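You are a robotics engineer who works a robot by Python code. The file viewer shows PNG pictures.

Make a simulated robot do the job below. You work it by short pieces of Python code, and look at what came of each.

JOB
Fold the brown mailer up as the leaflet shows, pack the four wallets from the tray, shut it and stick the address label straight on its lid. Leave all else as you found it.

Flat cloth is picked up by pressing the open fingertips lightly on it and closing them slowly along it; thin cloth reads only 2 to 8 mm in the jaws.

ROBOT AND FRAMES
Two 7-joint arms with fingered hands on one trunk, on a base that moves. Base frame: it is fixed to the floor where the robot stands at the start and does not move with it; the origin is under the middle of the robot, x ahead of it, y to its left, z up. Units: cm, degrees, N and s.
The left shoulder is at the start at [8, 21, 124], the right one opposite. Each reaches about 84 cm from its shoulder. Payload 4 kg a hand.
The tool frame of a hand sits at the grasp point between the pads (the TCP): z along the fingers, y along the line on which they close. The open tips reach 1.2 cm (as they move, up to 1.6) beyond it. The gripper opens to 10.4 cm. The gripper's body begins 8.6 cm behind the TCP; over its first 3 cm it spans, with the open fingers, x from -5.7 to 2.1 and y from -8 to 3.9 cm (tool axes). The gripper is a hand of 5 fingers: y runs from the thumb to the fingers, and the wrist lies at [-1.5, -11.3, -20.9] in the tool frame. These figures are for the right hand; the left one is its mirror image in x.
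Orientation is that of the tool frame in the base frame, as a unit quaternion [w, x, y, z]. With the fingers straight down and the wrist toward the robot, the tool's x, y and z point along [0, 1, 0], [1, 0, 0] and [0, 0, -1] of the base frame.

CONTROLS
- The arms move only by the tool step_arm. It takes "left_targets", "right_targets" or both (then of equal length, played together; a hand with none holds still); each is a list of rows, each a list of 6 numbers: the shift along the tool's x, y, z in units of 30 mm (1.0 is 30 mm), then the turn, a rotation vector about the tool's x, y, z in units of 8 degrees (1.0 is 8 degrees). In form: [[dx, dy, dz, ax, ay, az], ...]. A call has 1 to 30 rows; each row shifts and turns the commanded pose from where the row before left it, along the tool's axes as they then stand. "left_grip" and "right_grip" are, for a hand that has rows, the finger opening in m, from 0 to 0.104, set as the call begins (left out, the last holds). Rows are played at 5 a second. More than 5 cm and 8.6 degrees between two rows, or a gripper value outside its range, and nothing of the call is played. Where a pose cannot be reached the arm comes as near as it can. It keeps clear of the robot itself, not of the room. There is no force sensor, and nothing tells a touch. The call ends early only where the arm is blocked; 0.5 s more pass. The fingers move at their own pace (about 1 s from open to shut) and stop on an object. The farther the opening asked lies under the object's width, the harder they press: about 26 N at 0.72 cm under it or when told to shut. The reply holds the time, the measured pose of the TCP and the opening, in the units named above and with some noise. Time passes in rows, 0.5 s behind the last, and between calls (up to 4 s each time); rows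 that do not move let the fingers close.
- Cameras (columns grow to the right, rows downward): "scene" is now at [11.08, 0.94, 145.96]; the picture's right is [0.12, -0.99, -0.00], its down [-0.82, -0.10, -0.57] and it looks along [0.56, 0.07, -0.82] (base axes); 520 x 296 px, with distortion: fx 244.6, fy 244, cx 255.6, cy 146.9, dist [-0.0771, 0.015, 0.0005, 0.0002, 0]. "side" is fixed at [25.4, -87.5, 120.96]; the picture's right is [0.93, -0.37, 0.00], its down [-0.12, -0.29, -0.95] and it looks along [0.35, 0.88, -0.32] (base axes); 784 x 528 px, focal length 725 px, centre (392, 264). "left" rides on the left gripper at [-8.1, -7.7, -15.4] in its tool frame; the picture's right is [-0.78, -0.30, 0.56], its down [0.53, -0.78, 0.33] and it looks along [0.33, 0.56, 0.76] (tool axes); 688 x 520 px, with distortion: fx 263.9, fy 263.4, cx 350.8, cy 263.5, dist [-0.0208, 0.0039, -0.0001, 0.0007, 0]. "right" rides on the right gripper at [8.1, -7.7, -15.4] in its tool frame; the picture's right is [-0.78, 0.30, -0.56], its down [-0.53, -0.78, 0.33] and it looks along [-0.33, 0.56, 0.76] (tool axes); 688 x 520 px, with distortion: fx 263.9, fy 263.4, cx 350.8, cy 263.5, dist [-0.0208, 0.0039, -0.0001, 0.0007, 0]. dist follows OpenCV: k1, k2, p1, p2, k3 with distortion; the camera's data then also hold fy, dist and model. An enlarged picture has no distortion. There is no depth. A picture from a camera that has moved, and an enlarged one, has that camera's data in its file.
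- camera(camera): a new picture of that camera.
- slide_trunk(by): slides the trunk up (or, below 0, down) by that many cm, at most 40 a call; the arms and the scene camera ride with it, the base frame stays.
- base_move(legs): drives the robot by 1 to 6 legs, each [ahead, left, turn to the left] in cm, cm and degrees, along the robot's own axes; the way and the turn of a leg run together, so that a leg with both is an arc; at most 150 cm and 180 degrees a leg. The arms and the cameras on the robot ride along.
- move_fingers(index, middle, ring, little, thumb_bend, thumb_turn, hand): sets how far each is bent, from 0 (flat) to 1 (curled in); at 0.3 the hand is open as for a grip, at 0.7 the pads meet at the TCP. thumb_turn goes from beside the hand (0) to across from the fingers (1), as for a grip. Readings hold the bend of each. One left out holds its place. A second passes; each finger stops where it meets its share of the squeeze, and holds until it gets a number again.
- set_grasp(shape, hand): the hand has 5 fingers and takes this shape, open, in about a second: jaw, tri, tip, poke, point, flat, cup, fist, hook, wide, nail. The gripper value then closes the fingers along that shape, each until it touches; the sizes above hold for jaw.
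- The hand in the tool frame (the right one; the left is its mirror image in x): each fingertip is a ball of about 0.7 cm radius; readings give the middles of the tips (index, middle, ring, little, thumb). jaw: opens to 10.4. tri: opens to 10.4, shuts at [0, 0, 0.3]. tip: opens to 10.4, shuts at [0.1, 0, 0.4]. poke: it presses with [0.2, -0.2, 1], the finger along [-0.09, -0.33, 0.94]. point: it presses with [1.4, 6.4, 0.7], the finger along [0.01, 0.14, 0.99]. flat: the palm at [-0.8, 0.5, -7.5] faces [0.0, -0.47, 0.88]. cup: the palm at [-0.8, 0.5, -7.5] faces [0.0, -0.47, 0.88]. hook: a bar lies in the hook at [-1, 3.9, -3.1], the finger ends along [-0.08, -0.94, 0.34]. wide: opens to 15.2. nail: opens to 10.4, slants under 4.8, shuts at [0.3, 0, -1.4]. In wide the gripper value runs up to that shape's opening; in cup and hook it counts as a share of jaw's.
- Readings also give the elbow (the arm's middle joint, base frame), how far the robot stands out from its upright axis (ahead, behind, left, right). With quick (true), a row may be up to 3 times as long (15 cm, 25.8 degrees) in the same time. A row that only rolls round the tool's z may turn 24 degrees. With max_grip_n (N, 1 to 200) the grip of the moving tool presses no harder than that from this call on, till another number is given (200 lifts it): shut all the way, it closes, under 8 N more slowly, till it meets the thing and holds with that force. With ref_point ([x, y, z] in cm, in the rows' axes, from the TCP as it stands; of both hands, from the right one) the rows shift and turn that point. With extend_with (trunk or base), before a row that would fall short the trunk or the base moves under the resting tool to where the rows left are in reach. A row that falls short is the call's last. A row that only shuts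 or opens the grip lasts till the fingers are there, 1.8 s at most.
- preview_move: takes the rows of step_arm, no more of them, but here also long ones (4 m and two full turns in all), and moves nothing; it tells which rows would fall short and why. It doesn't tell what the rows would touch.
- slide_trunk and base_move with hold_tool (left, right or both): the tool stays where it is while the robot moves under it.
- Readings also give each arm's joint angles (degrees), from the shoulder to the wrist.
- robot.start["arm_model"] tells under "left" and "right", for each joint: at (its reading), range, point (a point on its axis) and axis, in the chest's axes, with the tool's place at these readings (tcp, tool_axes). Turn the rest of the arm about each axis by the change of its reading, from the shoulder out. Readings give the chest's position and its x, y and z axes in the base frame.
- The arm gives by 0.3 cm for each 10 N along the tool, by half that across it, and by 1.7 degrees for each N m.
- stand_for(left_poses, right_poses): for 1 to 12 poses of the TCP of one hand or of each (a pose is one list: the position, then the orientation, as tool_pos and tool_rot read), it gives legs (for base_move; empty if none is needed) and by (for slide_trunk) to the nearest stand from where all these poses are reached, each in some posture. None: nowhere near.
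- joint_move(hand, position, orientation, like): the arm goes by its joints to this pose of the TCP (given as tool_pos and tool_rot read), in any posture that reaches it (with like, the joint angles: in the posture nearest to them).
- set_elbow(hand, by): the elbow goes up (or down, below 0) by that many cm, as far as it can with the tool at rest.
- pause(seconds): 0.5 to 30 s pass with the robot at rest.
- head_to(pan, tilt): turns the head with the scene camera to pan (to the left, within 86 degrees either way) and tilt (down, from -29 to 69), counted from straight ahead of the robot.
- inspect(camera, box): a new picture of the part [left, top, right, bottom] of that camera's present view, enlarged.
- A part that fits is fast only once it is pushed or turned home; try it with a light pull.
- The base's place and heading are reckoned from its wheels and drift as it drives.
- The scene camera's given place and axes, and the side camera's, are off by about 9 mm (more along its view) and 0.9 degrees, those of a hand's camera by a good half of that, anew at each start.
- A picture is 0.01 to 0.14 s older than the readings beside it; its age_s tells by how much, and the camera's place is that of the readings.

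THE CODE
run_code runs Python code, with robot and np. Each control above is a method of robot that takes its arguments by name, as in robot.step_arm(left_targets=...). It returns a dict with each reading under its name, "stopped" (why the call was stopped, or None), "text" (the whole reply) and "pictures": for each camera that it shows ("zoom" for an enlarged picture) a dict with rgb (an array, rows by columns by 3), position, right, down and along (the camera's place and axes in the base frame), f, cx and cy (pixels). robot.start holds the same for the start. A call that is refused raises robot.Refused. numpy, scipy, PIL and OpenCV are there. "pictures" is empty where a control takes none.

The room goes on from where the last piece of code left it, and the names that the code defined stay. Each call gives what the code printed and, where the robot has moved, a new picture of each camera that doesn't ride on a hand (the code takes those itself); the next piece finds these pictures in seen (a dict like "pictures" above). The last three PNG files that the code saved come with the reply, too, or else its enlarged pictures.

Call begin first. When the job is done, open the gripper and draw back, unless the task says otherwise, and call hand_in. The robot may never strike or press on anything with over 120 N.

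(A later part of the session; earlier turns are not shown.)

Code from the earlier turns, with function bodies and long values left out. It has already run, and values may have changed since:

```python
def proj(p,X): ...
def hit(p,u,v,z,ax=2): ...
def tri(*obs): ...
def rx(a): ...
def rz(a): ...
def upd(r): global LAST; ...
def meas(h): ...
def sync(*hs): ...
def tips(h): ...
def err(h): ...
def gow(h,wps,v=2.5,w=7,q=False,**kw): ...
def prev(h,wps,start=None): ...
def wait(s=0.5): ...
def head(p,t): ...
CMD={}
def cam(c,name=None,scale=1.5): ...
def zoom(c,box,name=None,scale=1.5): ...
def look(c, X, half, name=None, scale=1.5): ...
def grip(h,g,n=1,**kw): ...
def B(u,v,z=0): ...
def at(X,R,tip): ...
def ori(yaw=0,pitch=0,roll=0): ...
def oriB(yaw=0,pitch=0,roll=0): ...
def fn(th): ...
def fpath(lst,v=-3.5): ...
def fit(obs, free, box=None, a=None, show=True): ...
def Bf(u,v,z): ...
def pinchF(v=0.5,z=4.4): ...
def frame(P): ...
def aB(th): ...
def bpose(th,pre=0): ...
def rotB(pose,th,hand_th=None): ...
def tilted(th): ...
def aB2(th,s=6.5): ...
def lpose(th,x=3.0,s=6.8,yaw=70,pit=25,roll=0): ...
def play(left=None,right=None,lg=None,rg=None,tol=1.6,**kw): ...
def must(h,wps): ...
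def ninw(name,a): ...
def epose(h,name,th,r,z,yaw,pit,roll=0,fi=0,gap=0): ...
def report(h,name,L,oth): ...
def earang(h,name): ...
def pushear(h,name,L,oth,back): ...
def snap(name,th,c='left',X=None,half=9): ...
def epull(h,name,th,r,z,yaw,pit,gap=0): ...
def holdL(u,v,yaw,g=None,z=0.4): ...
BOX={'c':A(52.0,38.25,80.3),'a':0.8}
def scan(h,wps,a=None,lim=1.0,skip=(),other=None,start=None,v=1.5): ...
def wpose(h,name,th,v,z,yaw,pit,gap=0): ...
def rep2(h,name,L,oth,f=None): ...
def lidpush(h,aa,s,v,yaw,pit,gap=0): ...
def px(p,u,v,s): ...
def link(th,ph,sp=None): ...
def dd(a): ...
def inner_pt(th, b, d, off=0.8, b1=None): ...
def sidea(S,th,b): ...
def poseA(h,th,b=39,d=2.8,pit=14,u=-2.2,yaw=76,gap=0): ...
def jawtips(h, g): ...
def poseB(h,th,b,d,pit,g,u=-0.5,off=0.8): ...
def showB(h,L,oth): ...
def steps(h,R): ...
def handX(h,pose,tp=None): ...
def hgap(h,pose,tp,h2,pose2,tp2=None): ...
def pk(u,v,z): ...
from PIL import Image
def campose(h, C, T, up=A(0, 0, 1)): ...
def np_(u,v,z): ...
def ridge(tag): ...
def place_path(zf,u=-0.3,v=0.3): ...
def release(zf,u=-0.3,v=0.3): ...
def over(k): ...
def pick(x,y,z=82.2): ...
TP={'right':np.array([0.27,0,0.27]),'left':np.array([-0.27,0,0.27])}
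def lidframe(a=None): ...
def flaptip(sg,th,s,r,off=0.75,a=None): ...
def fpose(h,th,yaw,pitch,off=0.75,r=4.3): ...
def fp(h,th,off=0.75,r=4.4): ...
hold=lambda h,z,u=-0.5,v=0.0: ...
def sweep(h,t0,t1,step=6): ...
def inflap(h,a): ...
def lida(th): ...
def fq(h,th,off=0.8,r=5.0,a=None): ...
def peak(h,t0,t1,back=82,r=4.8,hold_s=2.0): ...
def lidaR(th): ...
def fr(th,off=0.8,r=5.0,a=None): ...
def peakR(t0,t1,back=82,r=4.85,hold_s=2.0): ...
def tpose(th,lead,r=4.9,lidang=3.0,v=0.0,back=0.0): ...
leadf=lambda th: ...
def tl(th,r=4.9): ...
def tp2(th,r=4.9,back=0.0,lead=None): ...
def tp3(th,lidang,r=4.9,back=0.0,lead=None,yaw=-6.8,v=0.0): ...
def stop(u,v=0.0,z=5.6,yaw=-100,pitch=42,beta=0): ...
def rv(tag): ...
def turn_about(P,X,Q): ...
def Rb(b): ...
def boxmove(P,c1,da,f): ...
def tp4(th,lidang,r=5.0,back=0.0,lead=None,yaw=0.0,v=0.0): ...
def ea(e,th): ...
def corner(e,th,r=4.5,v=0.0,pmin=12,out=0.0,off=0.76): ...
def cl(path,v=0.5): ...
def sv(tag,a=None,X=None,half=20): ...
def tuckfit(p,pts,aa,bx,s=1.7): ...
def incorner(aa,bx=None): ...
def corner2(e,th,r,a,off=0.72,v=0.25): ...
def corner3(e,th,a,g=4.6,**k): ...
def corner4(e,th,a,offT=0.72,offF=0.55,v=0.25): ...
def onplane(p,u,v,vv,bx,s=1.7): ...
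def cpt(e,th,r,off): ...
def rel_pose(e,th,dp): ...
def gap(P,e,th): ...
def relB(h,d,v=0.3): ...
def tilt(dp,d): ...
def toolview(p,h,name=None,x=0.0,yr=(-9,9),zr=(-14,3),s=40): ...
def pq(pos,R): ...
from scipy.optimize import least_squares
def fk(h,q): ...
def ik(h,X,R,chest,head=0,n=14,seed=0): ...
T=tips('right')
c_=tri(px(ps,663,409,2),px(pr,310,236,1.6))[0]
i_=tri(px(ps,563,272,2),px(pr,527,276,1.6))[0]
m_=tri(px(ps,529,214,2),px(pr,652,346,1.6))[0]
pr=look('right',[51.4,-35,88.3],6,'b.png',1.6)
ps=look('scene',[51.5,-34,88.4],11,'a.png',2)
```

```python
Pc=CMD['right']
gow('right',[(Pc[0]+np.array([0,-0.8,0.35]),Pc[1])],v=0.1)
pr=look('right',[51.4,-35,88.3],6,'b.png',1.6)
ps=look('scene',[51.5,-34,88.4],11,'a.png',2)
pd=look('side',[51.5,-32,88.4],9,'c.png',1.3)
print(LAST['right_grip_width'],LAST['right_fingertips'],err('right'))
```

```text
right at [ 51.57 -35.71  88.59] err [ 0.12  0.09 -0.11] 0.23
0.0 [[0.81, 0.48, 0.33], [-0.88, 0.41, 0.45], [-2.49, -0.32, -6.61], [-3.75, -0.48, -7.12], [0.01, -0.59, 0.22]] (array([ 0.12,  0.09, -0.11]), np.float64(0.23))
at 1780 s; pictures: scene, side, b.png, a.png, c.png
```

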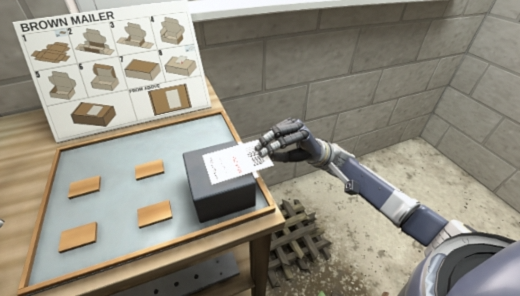

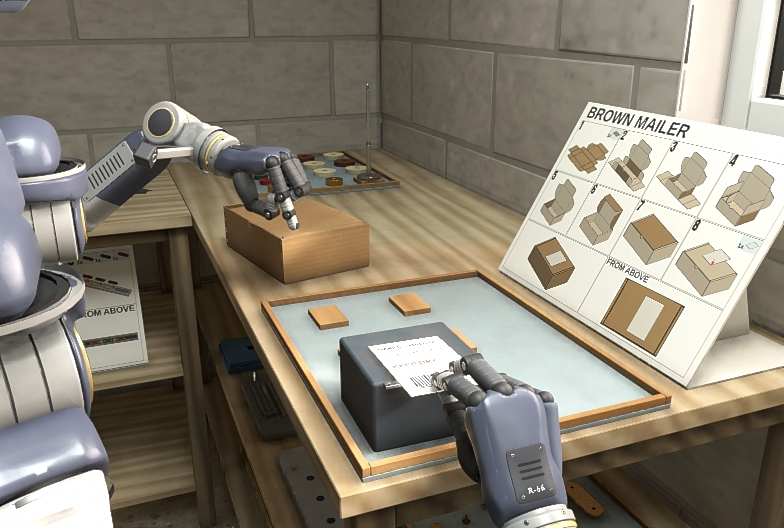

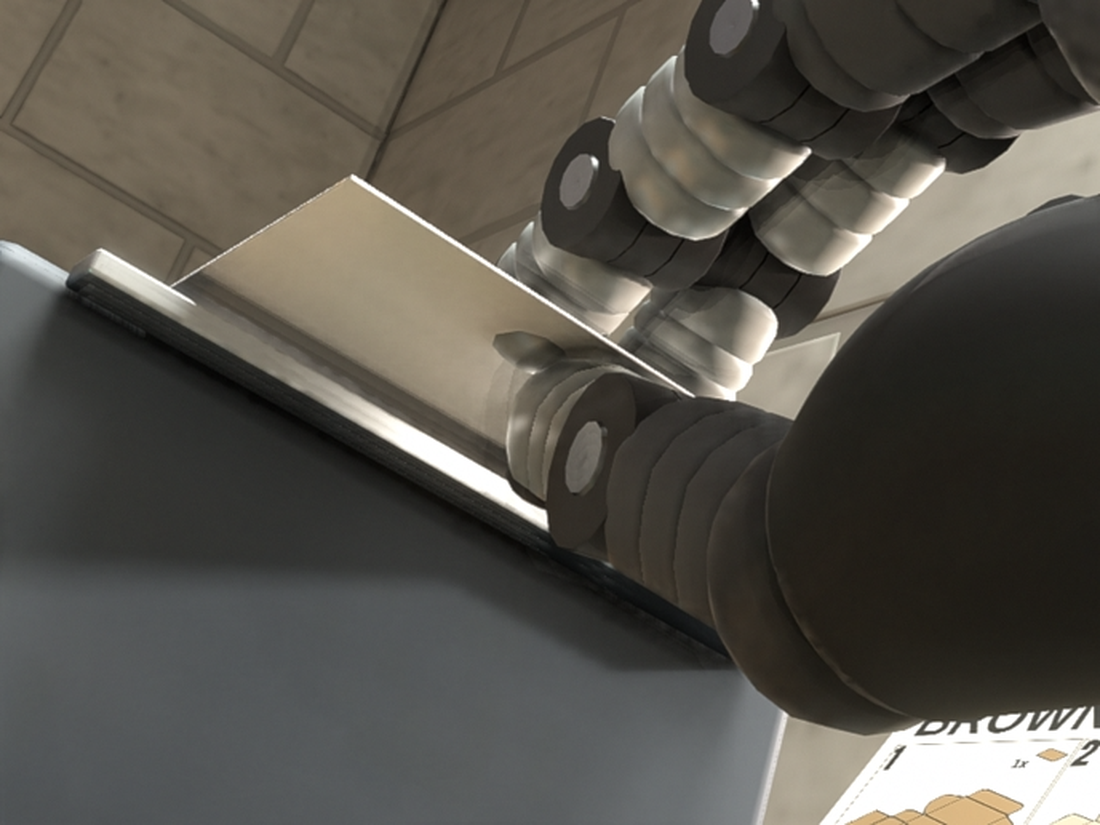

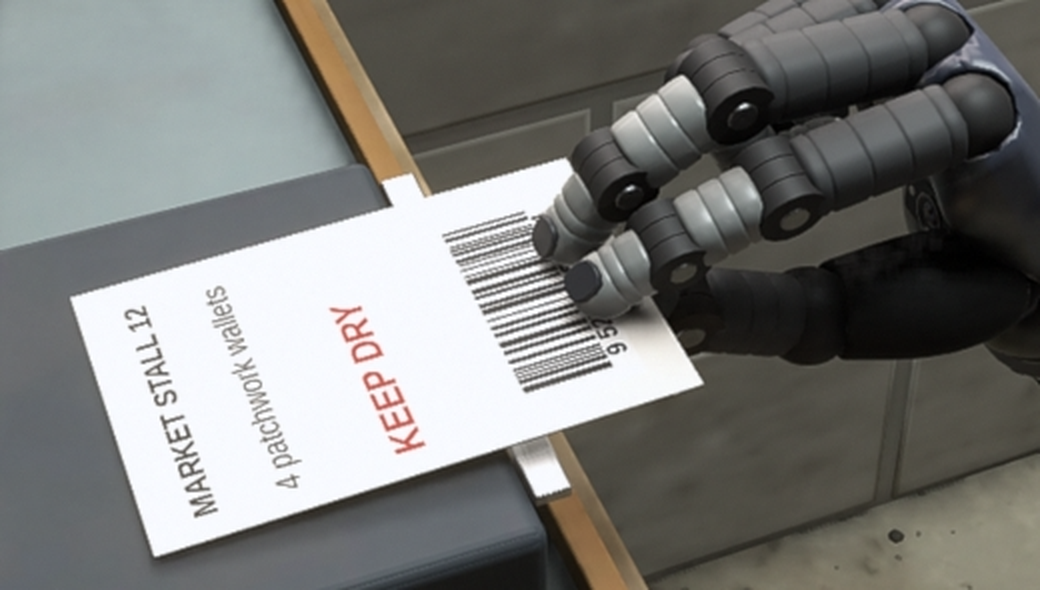

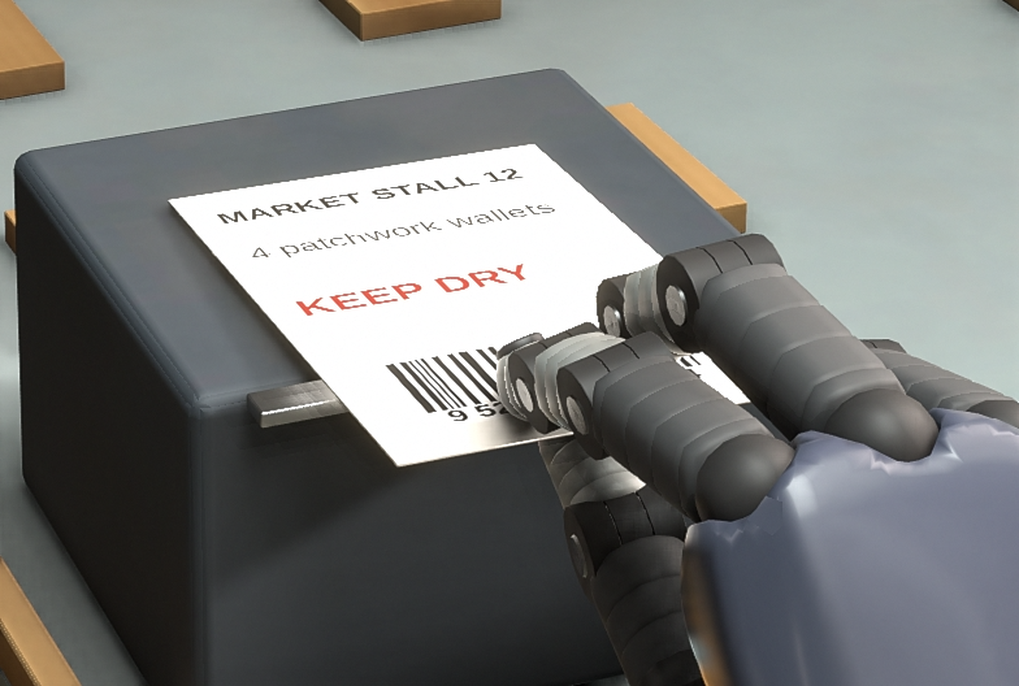

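```python
Pc=CMD['right']
gow('right',[(Pc[0]+np.array([0,0,4]),Pc[1])],v=0.3)
ps=look('scene',[51.5,-32,91],12,'a.png',2)
pr=look('right',[51.4,-33,92],7,'b.png',1.6)
pd=look('side',[51.5,-32,91],9,'c.png',1.3)
print(LAST['right_grip_width'],LAST['right_fingertips'],err('right'))
```

```text
right at [ 51.41 -35.77  92.73] err [-0.04  0.03  0.03] 0.27
0.0 [[0.81, 0.48, 0.33], [-0.88, 0.41, 0.45], [-2.49, -0.32, -6.61], [-3.75, -0.48, -7.12], [0.01, -0.59, 0.22]] (array([-0.04,  0.03,  0.03]), np.float64(0.27))
at 1783 s; pictures: scene, side, a.png, b.png, c.png
```

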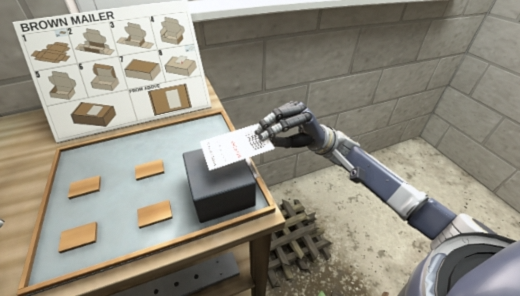

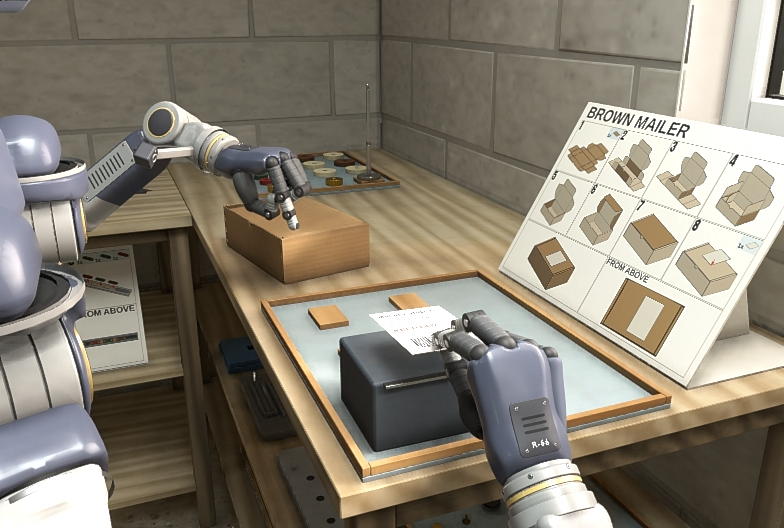

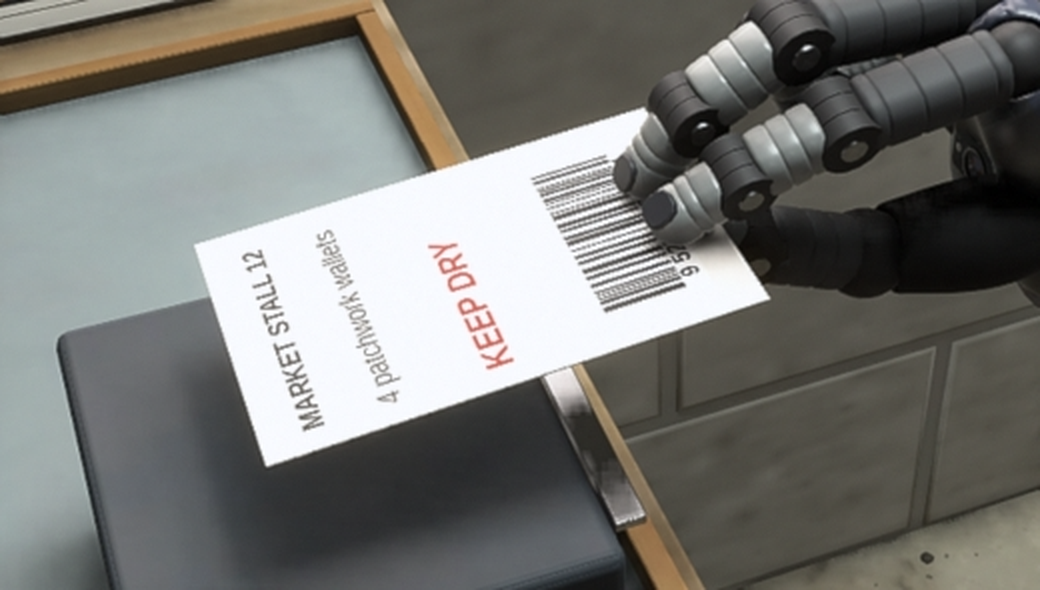

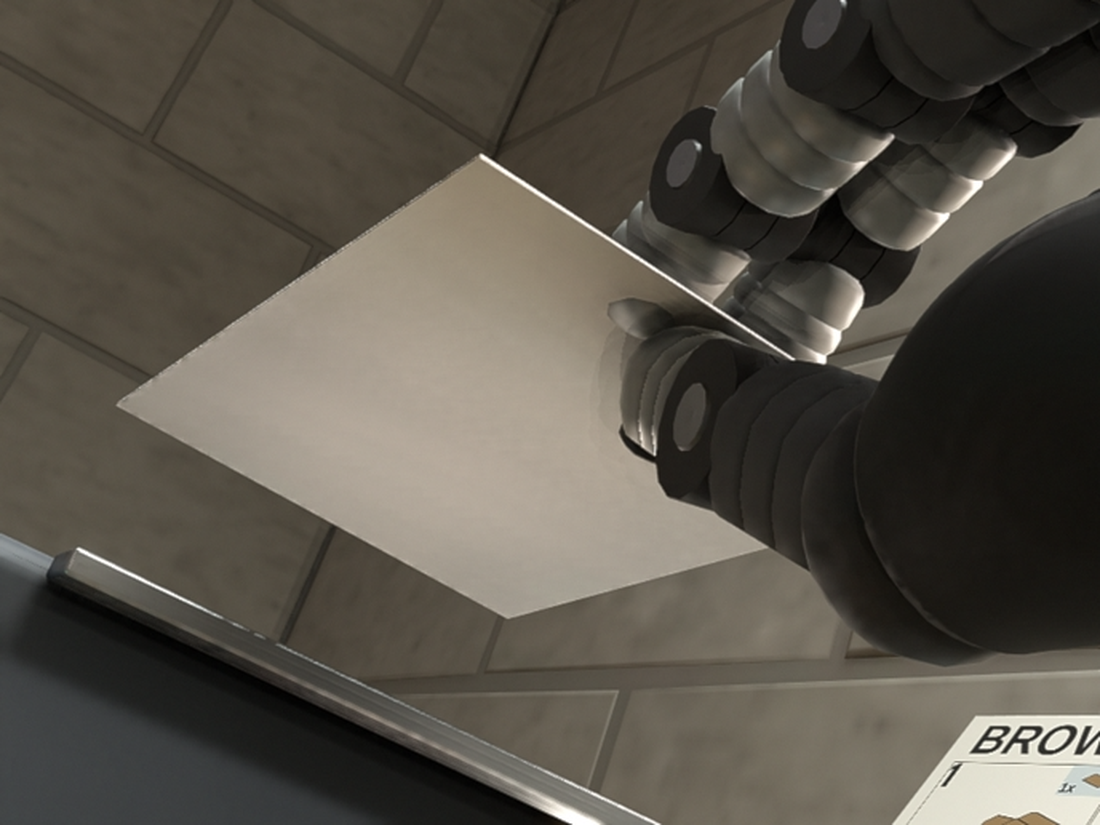

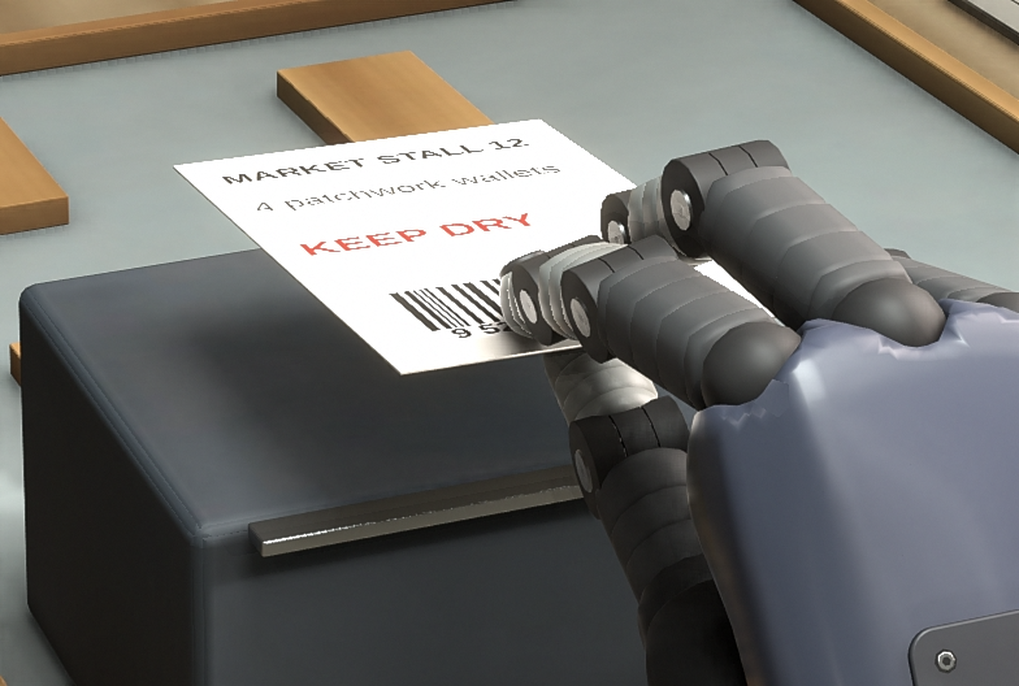

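```python
pos,R=meas('right')
Cs=[tri(px(ps,267,466,2),px(pr,117,405,1.6)),tri(px(ps,195,244,2),px(pr,508,618,1.6)),tri(px(ps,770,298,2),px(pr,481,155,1.6))]
for c,e in Cs: print(c,e,(R.T@(c-pos)).round(2))
C=[c for c,e in Cs]
print(np.linalg.norm(C[0]-C[1]),np.linalg.norm(C[0]-C[2]))
z0=zoom('right',[330-130,330-98,330+130,330+98])
wait(5)
z1=zoom('right',[330-130,330-98,330+130,330+98])
Image.fromarray(np.hstack([z0['rgb'],z1['rgb']])).save('a.png')
```

```text
[ 48.01 -25.1   91.62] [0.03, 0.03] [ 3.61 -1.15 10.6 ]
[ 55.67 -25.24  91.46] [0.02, 0.02] [-4.06 -1.29 10.61]
[ 47.8  -36.57  92.6 ] [0.02, 0.02] [ 3.59 -0.14 -0.87]
7.668772038933139 11.515772065990536
at 1788 s; pictures: scene, side, a.png
```

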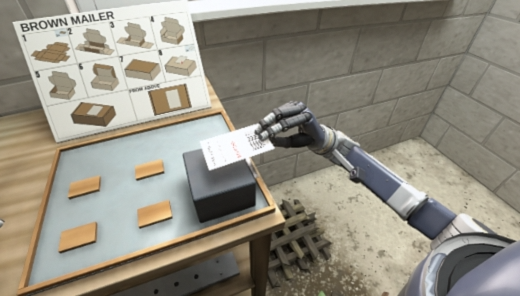

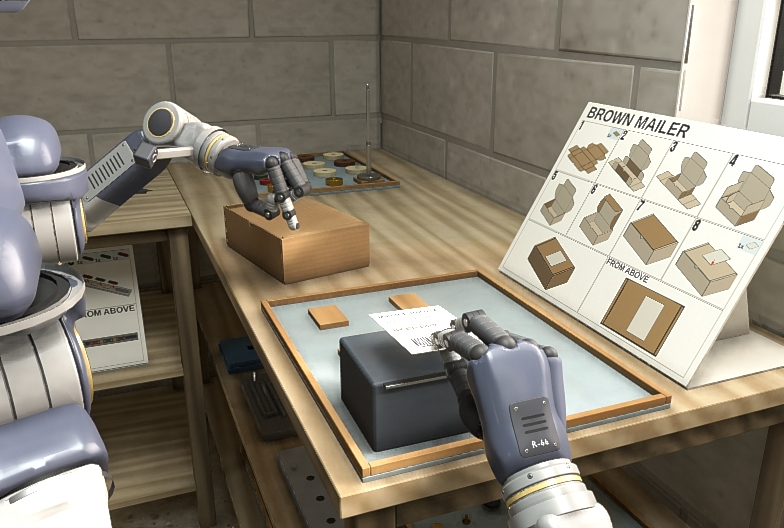

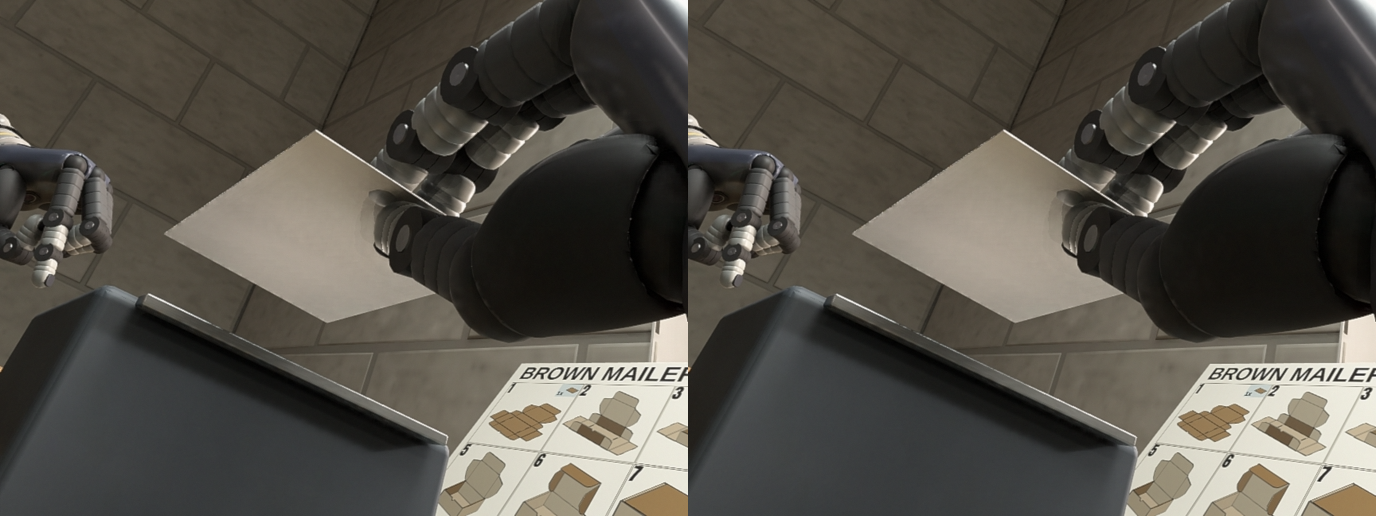

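```python
LT=np.array([[3.61,-1.15,10.6],[-4.06,-1.29,10.61],[-4.08,-0.28,-0.86],[3.59,-0.14,-0.87]])
r=upd(robot.slide_trunk(by=15)); sync('left','right'); print(r['stopped'],CMD['right'][0],CMD['left'][0],LAST['right_elbow'],LAST['chest position'])
wr=[(np.array([58,-30,108.]),ori(62,88)),(np.array([63,-24,107.]),ori(35,86)),(np.array([65,-21,106.]),ori(12,84))]
print(prev('right',wr)[:300])
head(55,40); pf=cam('scene','a.png',2); head(-8,42)
```

```text
None [ 51.39 -35.74 107.48] [ 47.67   4.57 108.27] [22.92, -62.84, 95.95] [8.77, -17.91, 112.27]
every row is in reach
right fingertips at the last pose, as now bent (base frame): [[65.3, -20.1, 106.6], [65.6, -21.8, 106.5], [59.1, -24.8, 106.4], [58.8, -26.1, 106.4], [65.1, -21.0, 105.5]]
at 1794 s; pictures: scene, side, a.png
```

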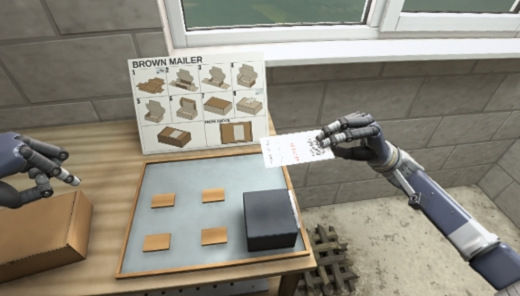

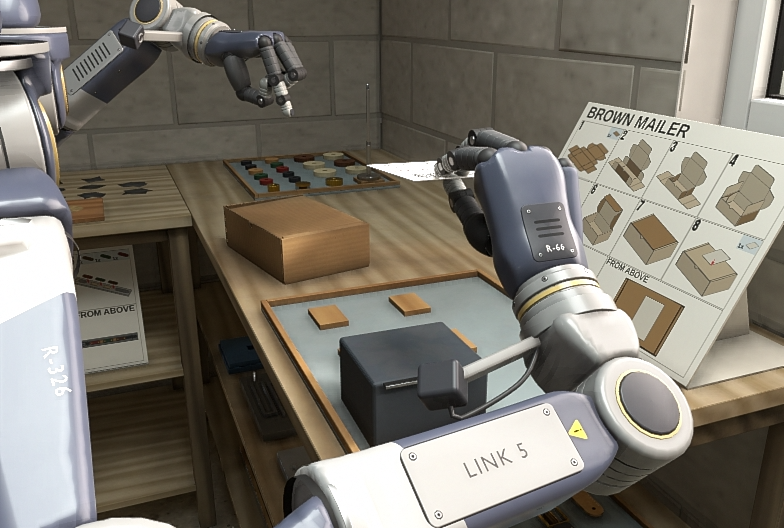

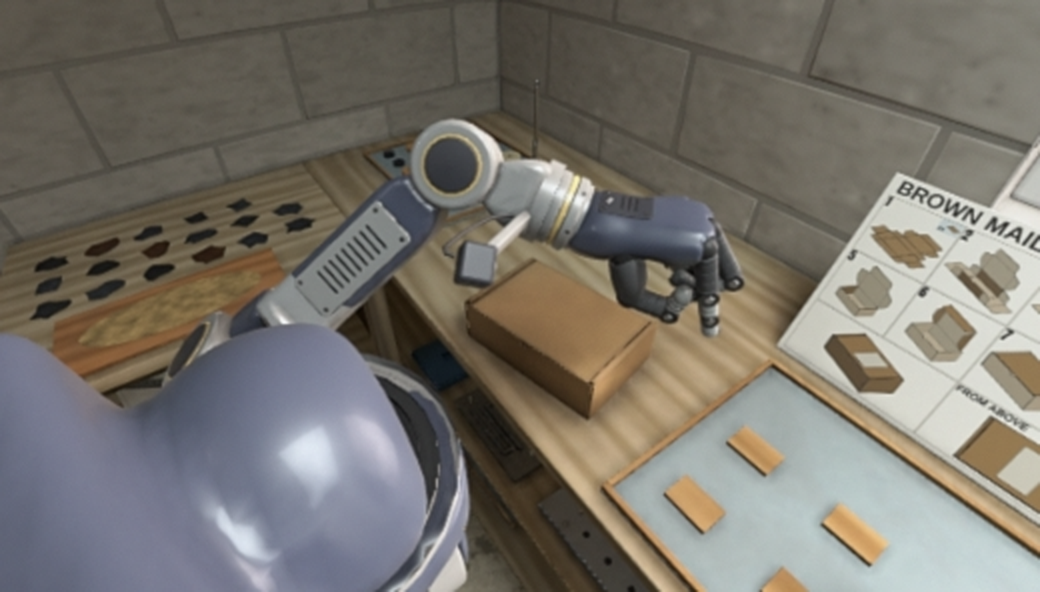

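```python
wr=[(np.array([57,-31,111.]),ori(66,86)),(np.array([63,-24,111.]),ori(38,83)),(np.array([65,-21,110.]),ori(12,80))]
print(prev('right',wr)[:100])
gow('right',wr,v=1.2,w=3.5)
print(LAST['right_joint angles'],LAST['right_elbow'],LAST['chest position'])
z1=zoom('right',[330-130,330-98,330+130,330+98],'a.png')
```

```text
every row is in reach
right fingertips at the last pose, as now bent (base frame): [[65.3, -20.1, 11
right at [ 65.05 -20.97 110.19] err [0.05 0.03 0.19] 0.2
[-4.1, 17.0, -22.9, 111.4, -55.8, -18.8, 53.9] [23.47, -38.95, 83.38] [8.74, -17.75, 112.18]
at 1799 s; pictures: scene, side, a.png
```

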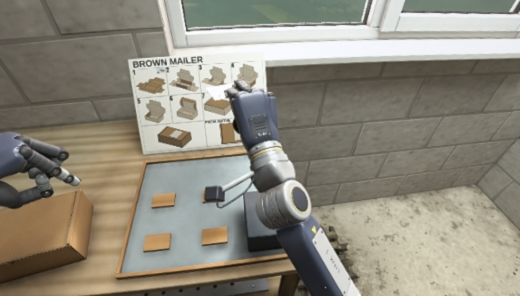

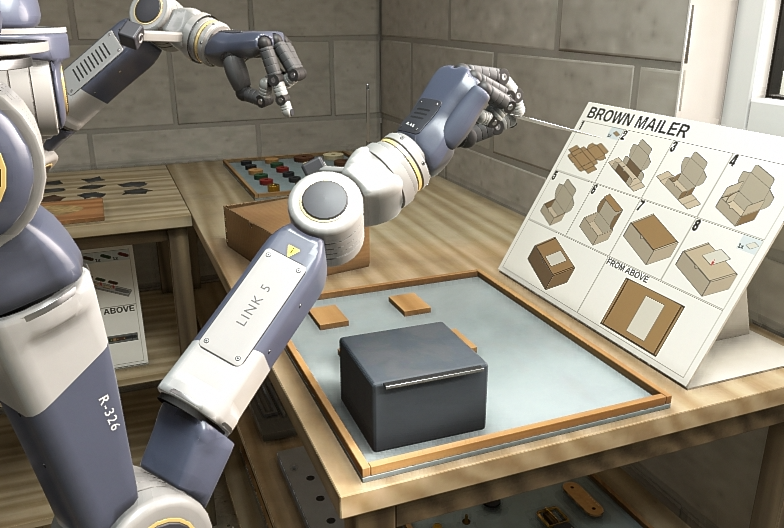

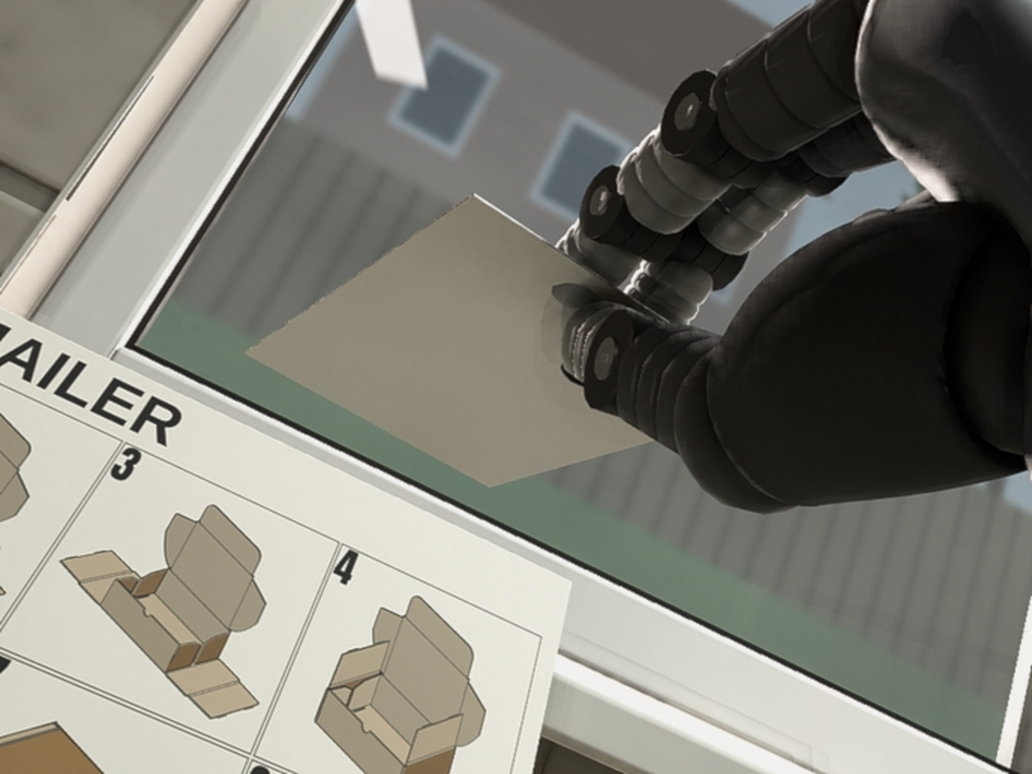

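```python
r=upd(robot.base_move(legs=[[-11,47,0]])); sync('left','right'); print(r['stopped'], LAST['robot x, y, heading'], CMD['right'][0], CMD['left'][0],LAST['left_elbow'])
head(3,45)
pb=look('scene',B(0,0,7),18,'a.png',2)
ps2=look('side',B(0,0,5),18,'b.png',1.5)
z1=zoom('right',[330-130,330-98,330+130,330+98],'c.png',1)
```

```text
None [-2.72, 29.71, 0.3] [ 53.63  26.63 110.09] [ 36.05  51.98 108.32] [1.13, 77.97, 101.07]
at 1803 s; pictures: scene, side, a.png, b.png, c.png
```

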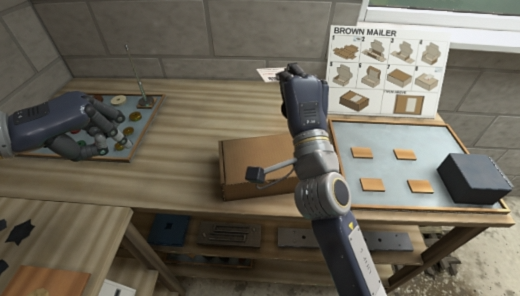

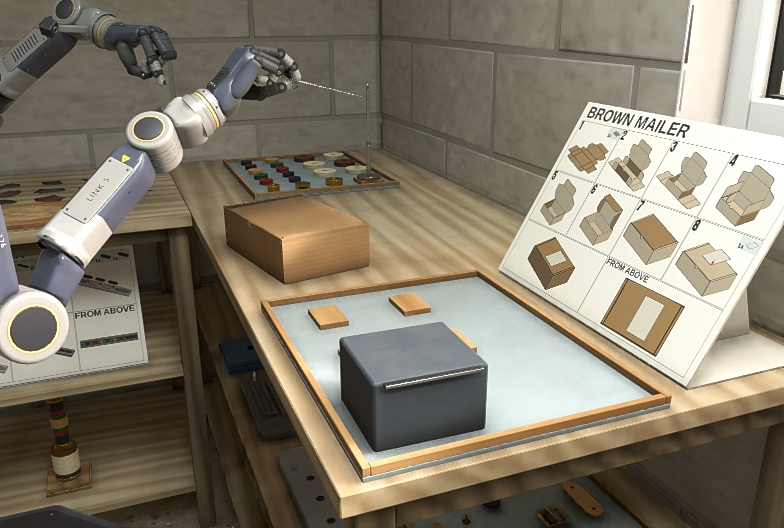

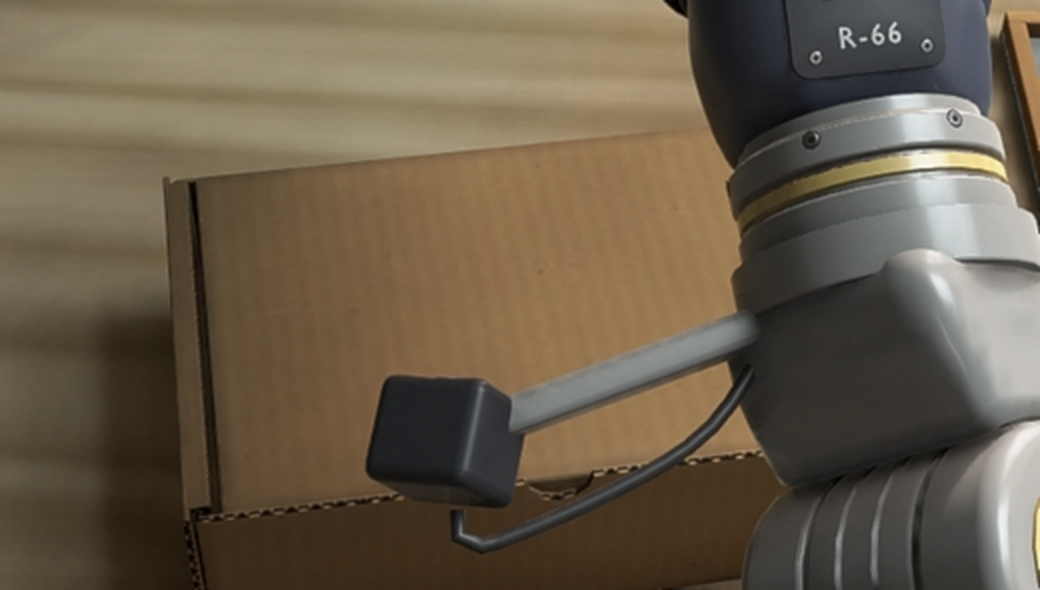

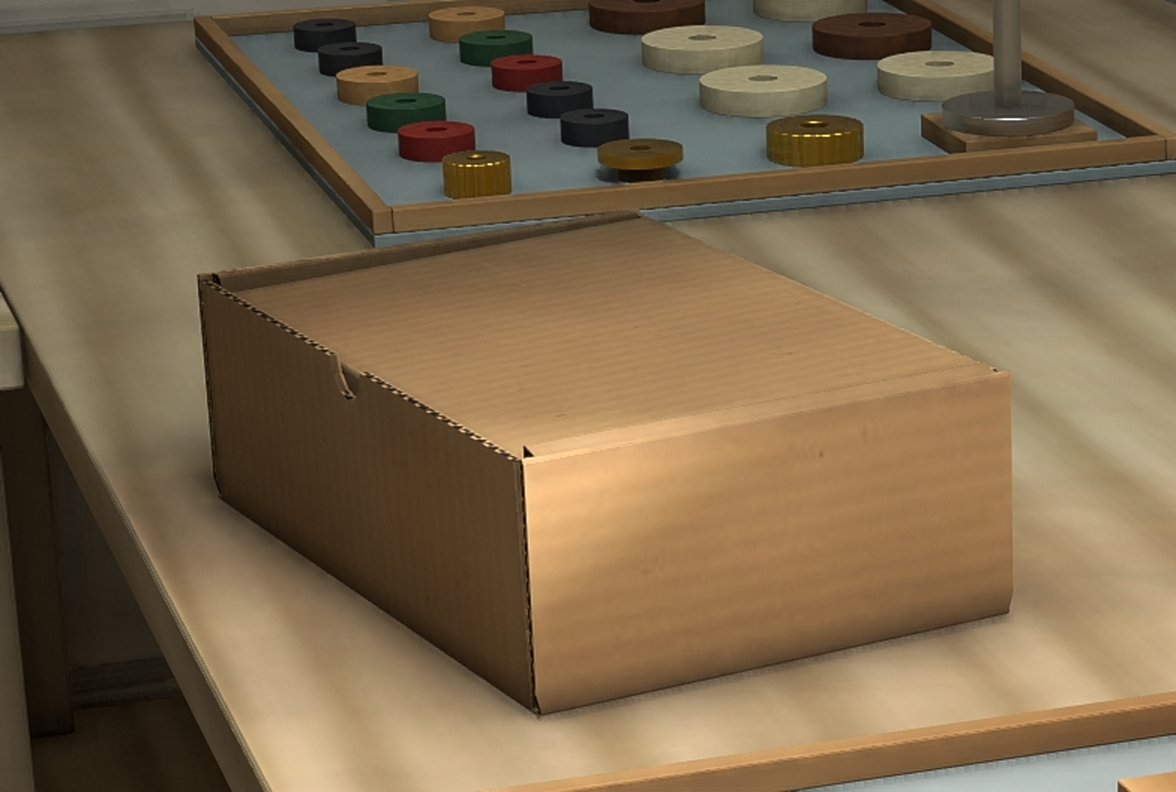

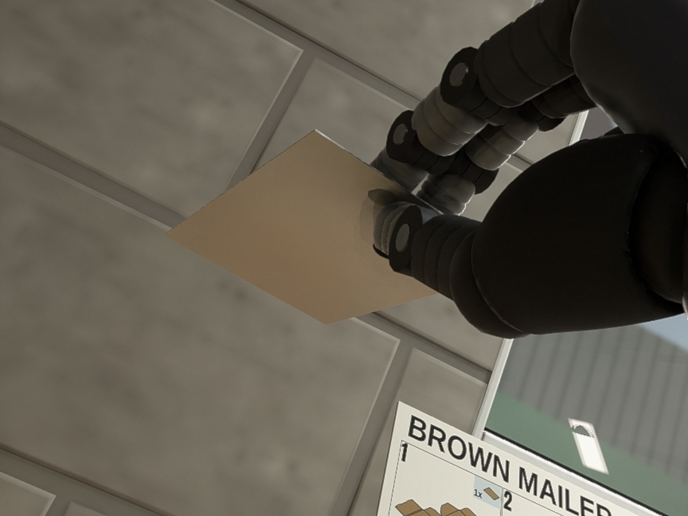

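```python
def boxfit(obs,dims=None,x0=(53.8,29.7,12),z0=80.3):
    def f(x):
        d=x[3:6] if dims is None else dims
        out=[]
        for p,sc,(su,sv_,sz),u,v in obs:
            X=np.array([x[0],x[1],z0])+rz(x[2])@np.array([su*d[0],sv_*d[1],sz*d[2]])
            out+=list((proj(p,X)[0]*sc-np.array([u,v]))*np.linalg.norm(X-p['position'])/p['f']/sc)
        return np.array(out)
    s=least_squares(f,list(x0)+([7.85,11.9,7.4] if dims is None else []))
    return s.x.round(2),np.abs(s.fun).max().round(2)
o_side=[(ps2,1.5,k,u,v) for k,u,v in [((-1,-1,1),523,460),((1,-1,1),1009,373),((1,-1,0),1010,613),((-1,-1,0),538,715),((-1,1,1),199,275),((-1,1,0),218,499),((1,1,1),638,209)]]
print(boxfit(o_side)); print(boxfit(o_side,dims=(7.85,11.9,7.4)))
print(hit(pb,164/2,178/2,87.7),hit(pb,184/2,519/2,87.7),hit(pb,200/2,180/2,87.8),hit(pb,700/2,130/2,87.8),hit(pb,200/2,519/2,87.6),hit(pb,755/2,455/2,87.6))
```

```text
(array([53.94, 29.83, 11.83,  7.76, 11.88,  7.46]), np.float64(0.06))
(array([53.99, 29.98, 11.86]), np.float64(0.12))
[58.55 42.98 87.7 ] [43.45 39.83 87.7 ] [58.43 41.61 87.8 ] [62.28 23.11 87.8 ] [43.55 39.35 87.6 ] [47.12 21.85 87.6 ]
at 1803 s; pictures: none, as the robot has not moved
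```

```python
BOX['c']=np.array([53.45,29.78,80.4]); BOX['a']=11.6
FE=np.array([-0.22,-1.22,10.6])
def labpose(uf=5.75,vc=-1.96,zf=7.45,pitch=80,dyaw=0,roll=0):
    R=rz(BOX['a']+dyaw)@rx(roll)@ori(0,pitch)
    return (B(uf,vc,zf)-R@FE,R)
wr=[labpose(zf=16),labpose(zf=9.5)]
print(prev('right',wr)[:100])
gow('right',wr,v=1.2,w=3)
print(LAST['right_joint angles'],LAST['right_elbow'],LAST['chest position'])
pb=look('scene',B(0,0,7),18,'a.png',2)
ps2=look('side',B(-2,0,7),18,'b.png',1.5)
```

```text
every row is in reach
right fingertips at the last pose, as now bent (base frame): [[49.6, 28.1, 93.
right at [49.39 27.15 92.89] err [-0.02 -0.03 -0.05] 0.4
[-10.6, -5.0, -16.6, 96.5, -152.2, -29.4, 146.7] [1.08, 7.25, 82.63] [-2.69, 29.61, 112.26]
at 1807 s; pictures: scene, side, a.png, b.png
```

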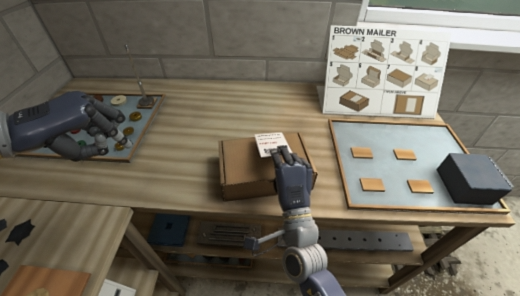

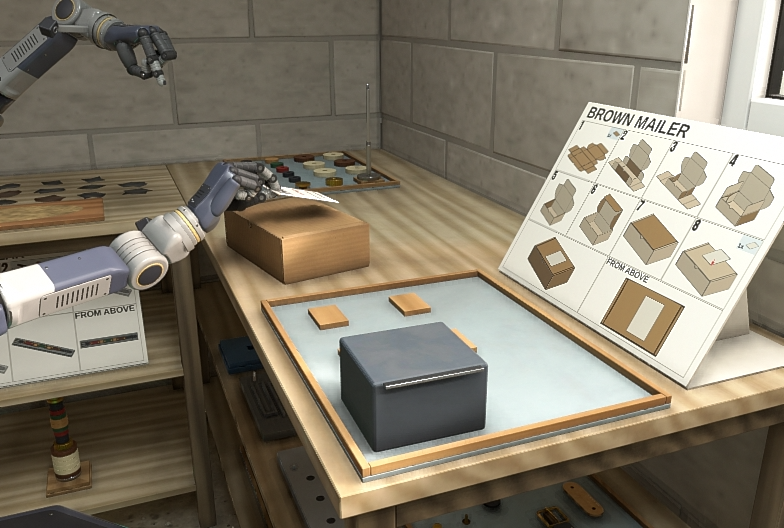

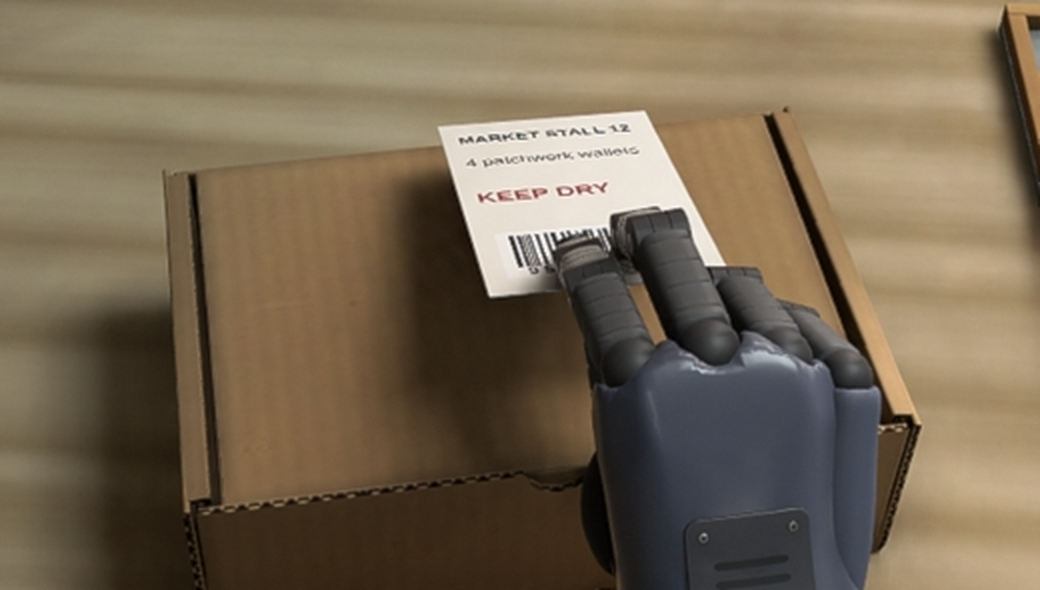

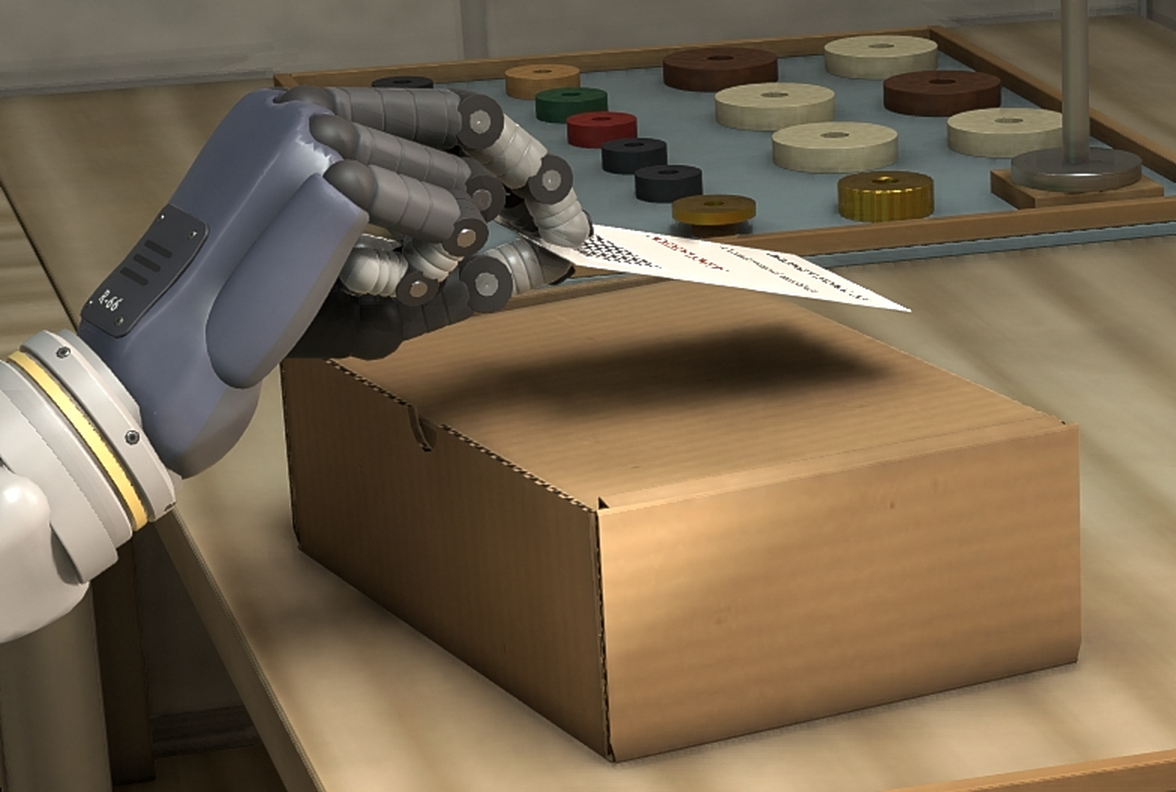

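```python
def lp(u,v,z,yaw=-75,pitch=25): return at(B(u,v,z),oriB(yaw,pitch),TP['left'])
print(LAST['left_shape'],LAST['left_fingertips'],TP)
wl=[(np.array([48,48,108.]),ori(-55,30)),lp(6,6,20),lp(5.5,4,15)]
print(prev('left',wl)[:100])
print(prev('right',[labpose(zf=7.4),labpose(uf=3,zf=6.6),labpose(uf=-2,zf=8)])[:200])
```

```text
poke [[-0.21, 0.11, 0.31], [0.88, -0.41, -4.74], [2.47, -0.7, -5.58], [3.8, -0.93, -6.12], [-0.63, -0.33, -4.12]] {'right': array([0.27, 0.  , 0.27]), 'left': array([-0.27,  0.  ,  0.27])}
every row is in reach
left fingertips at the last pose, as now bent (base frame): [[58.3, 35.0, 95.3
every row is in reach
right fingertips at the last pose, as now bent (base frame): [[42.1, 26.5, 91.7], [42.4, 24.8, 91.7], [35.8, 21.8, 92.1], [35.6, 20.6, 92.1], [41.9, 25.6, 90.7]]
at 1807 s; pictures: scene, side
```

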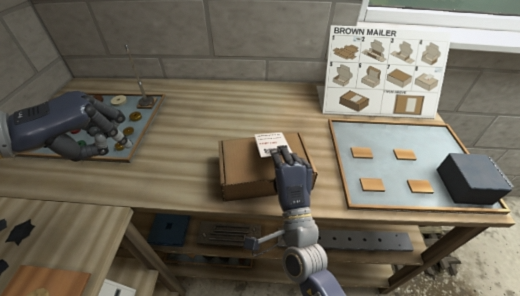

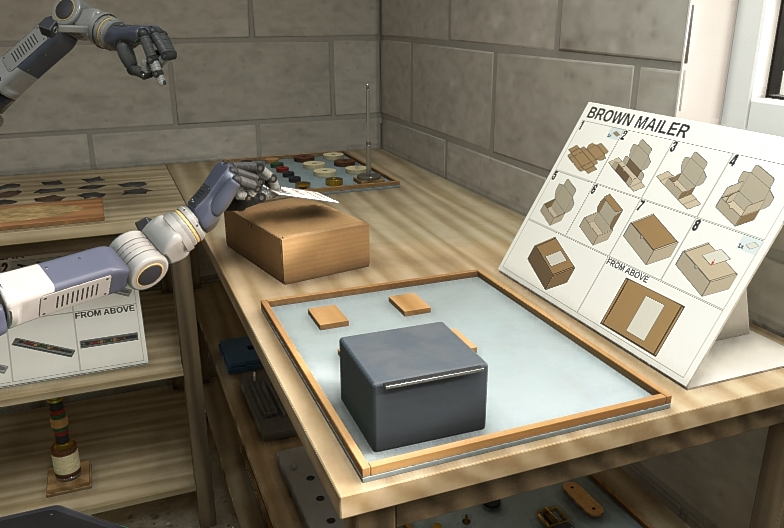

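```python
gow('left',wl,v=2.2)
print(LAST['left_joint angles'],LAST['left_elbow'],err('right'))
pl=look('left',B(0,-2,8),15,'c.png',1.7)
pb=look('scene',B(0,0,7),18,'a.png',2)
ps2=look('side',B(-2,0,7),18,'b.png',1.5)
```

```text
left at [58.17 35.22 95.57] err [-0.05  0.19 -0.07] 0.22
[37.3, 74.2, -72.7, 73.2, 107.2, -49.9, -43.1] [26.58, 69.69, 103.52] (array([-0.03, -0.08, -0.04]), np.float64(0.46))
at 1811 s; pictures: scene, side, c.png, a.png, b.png
```

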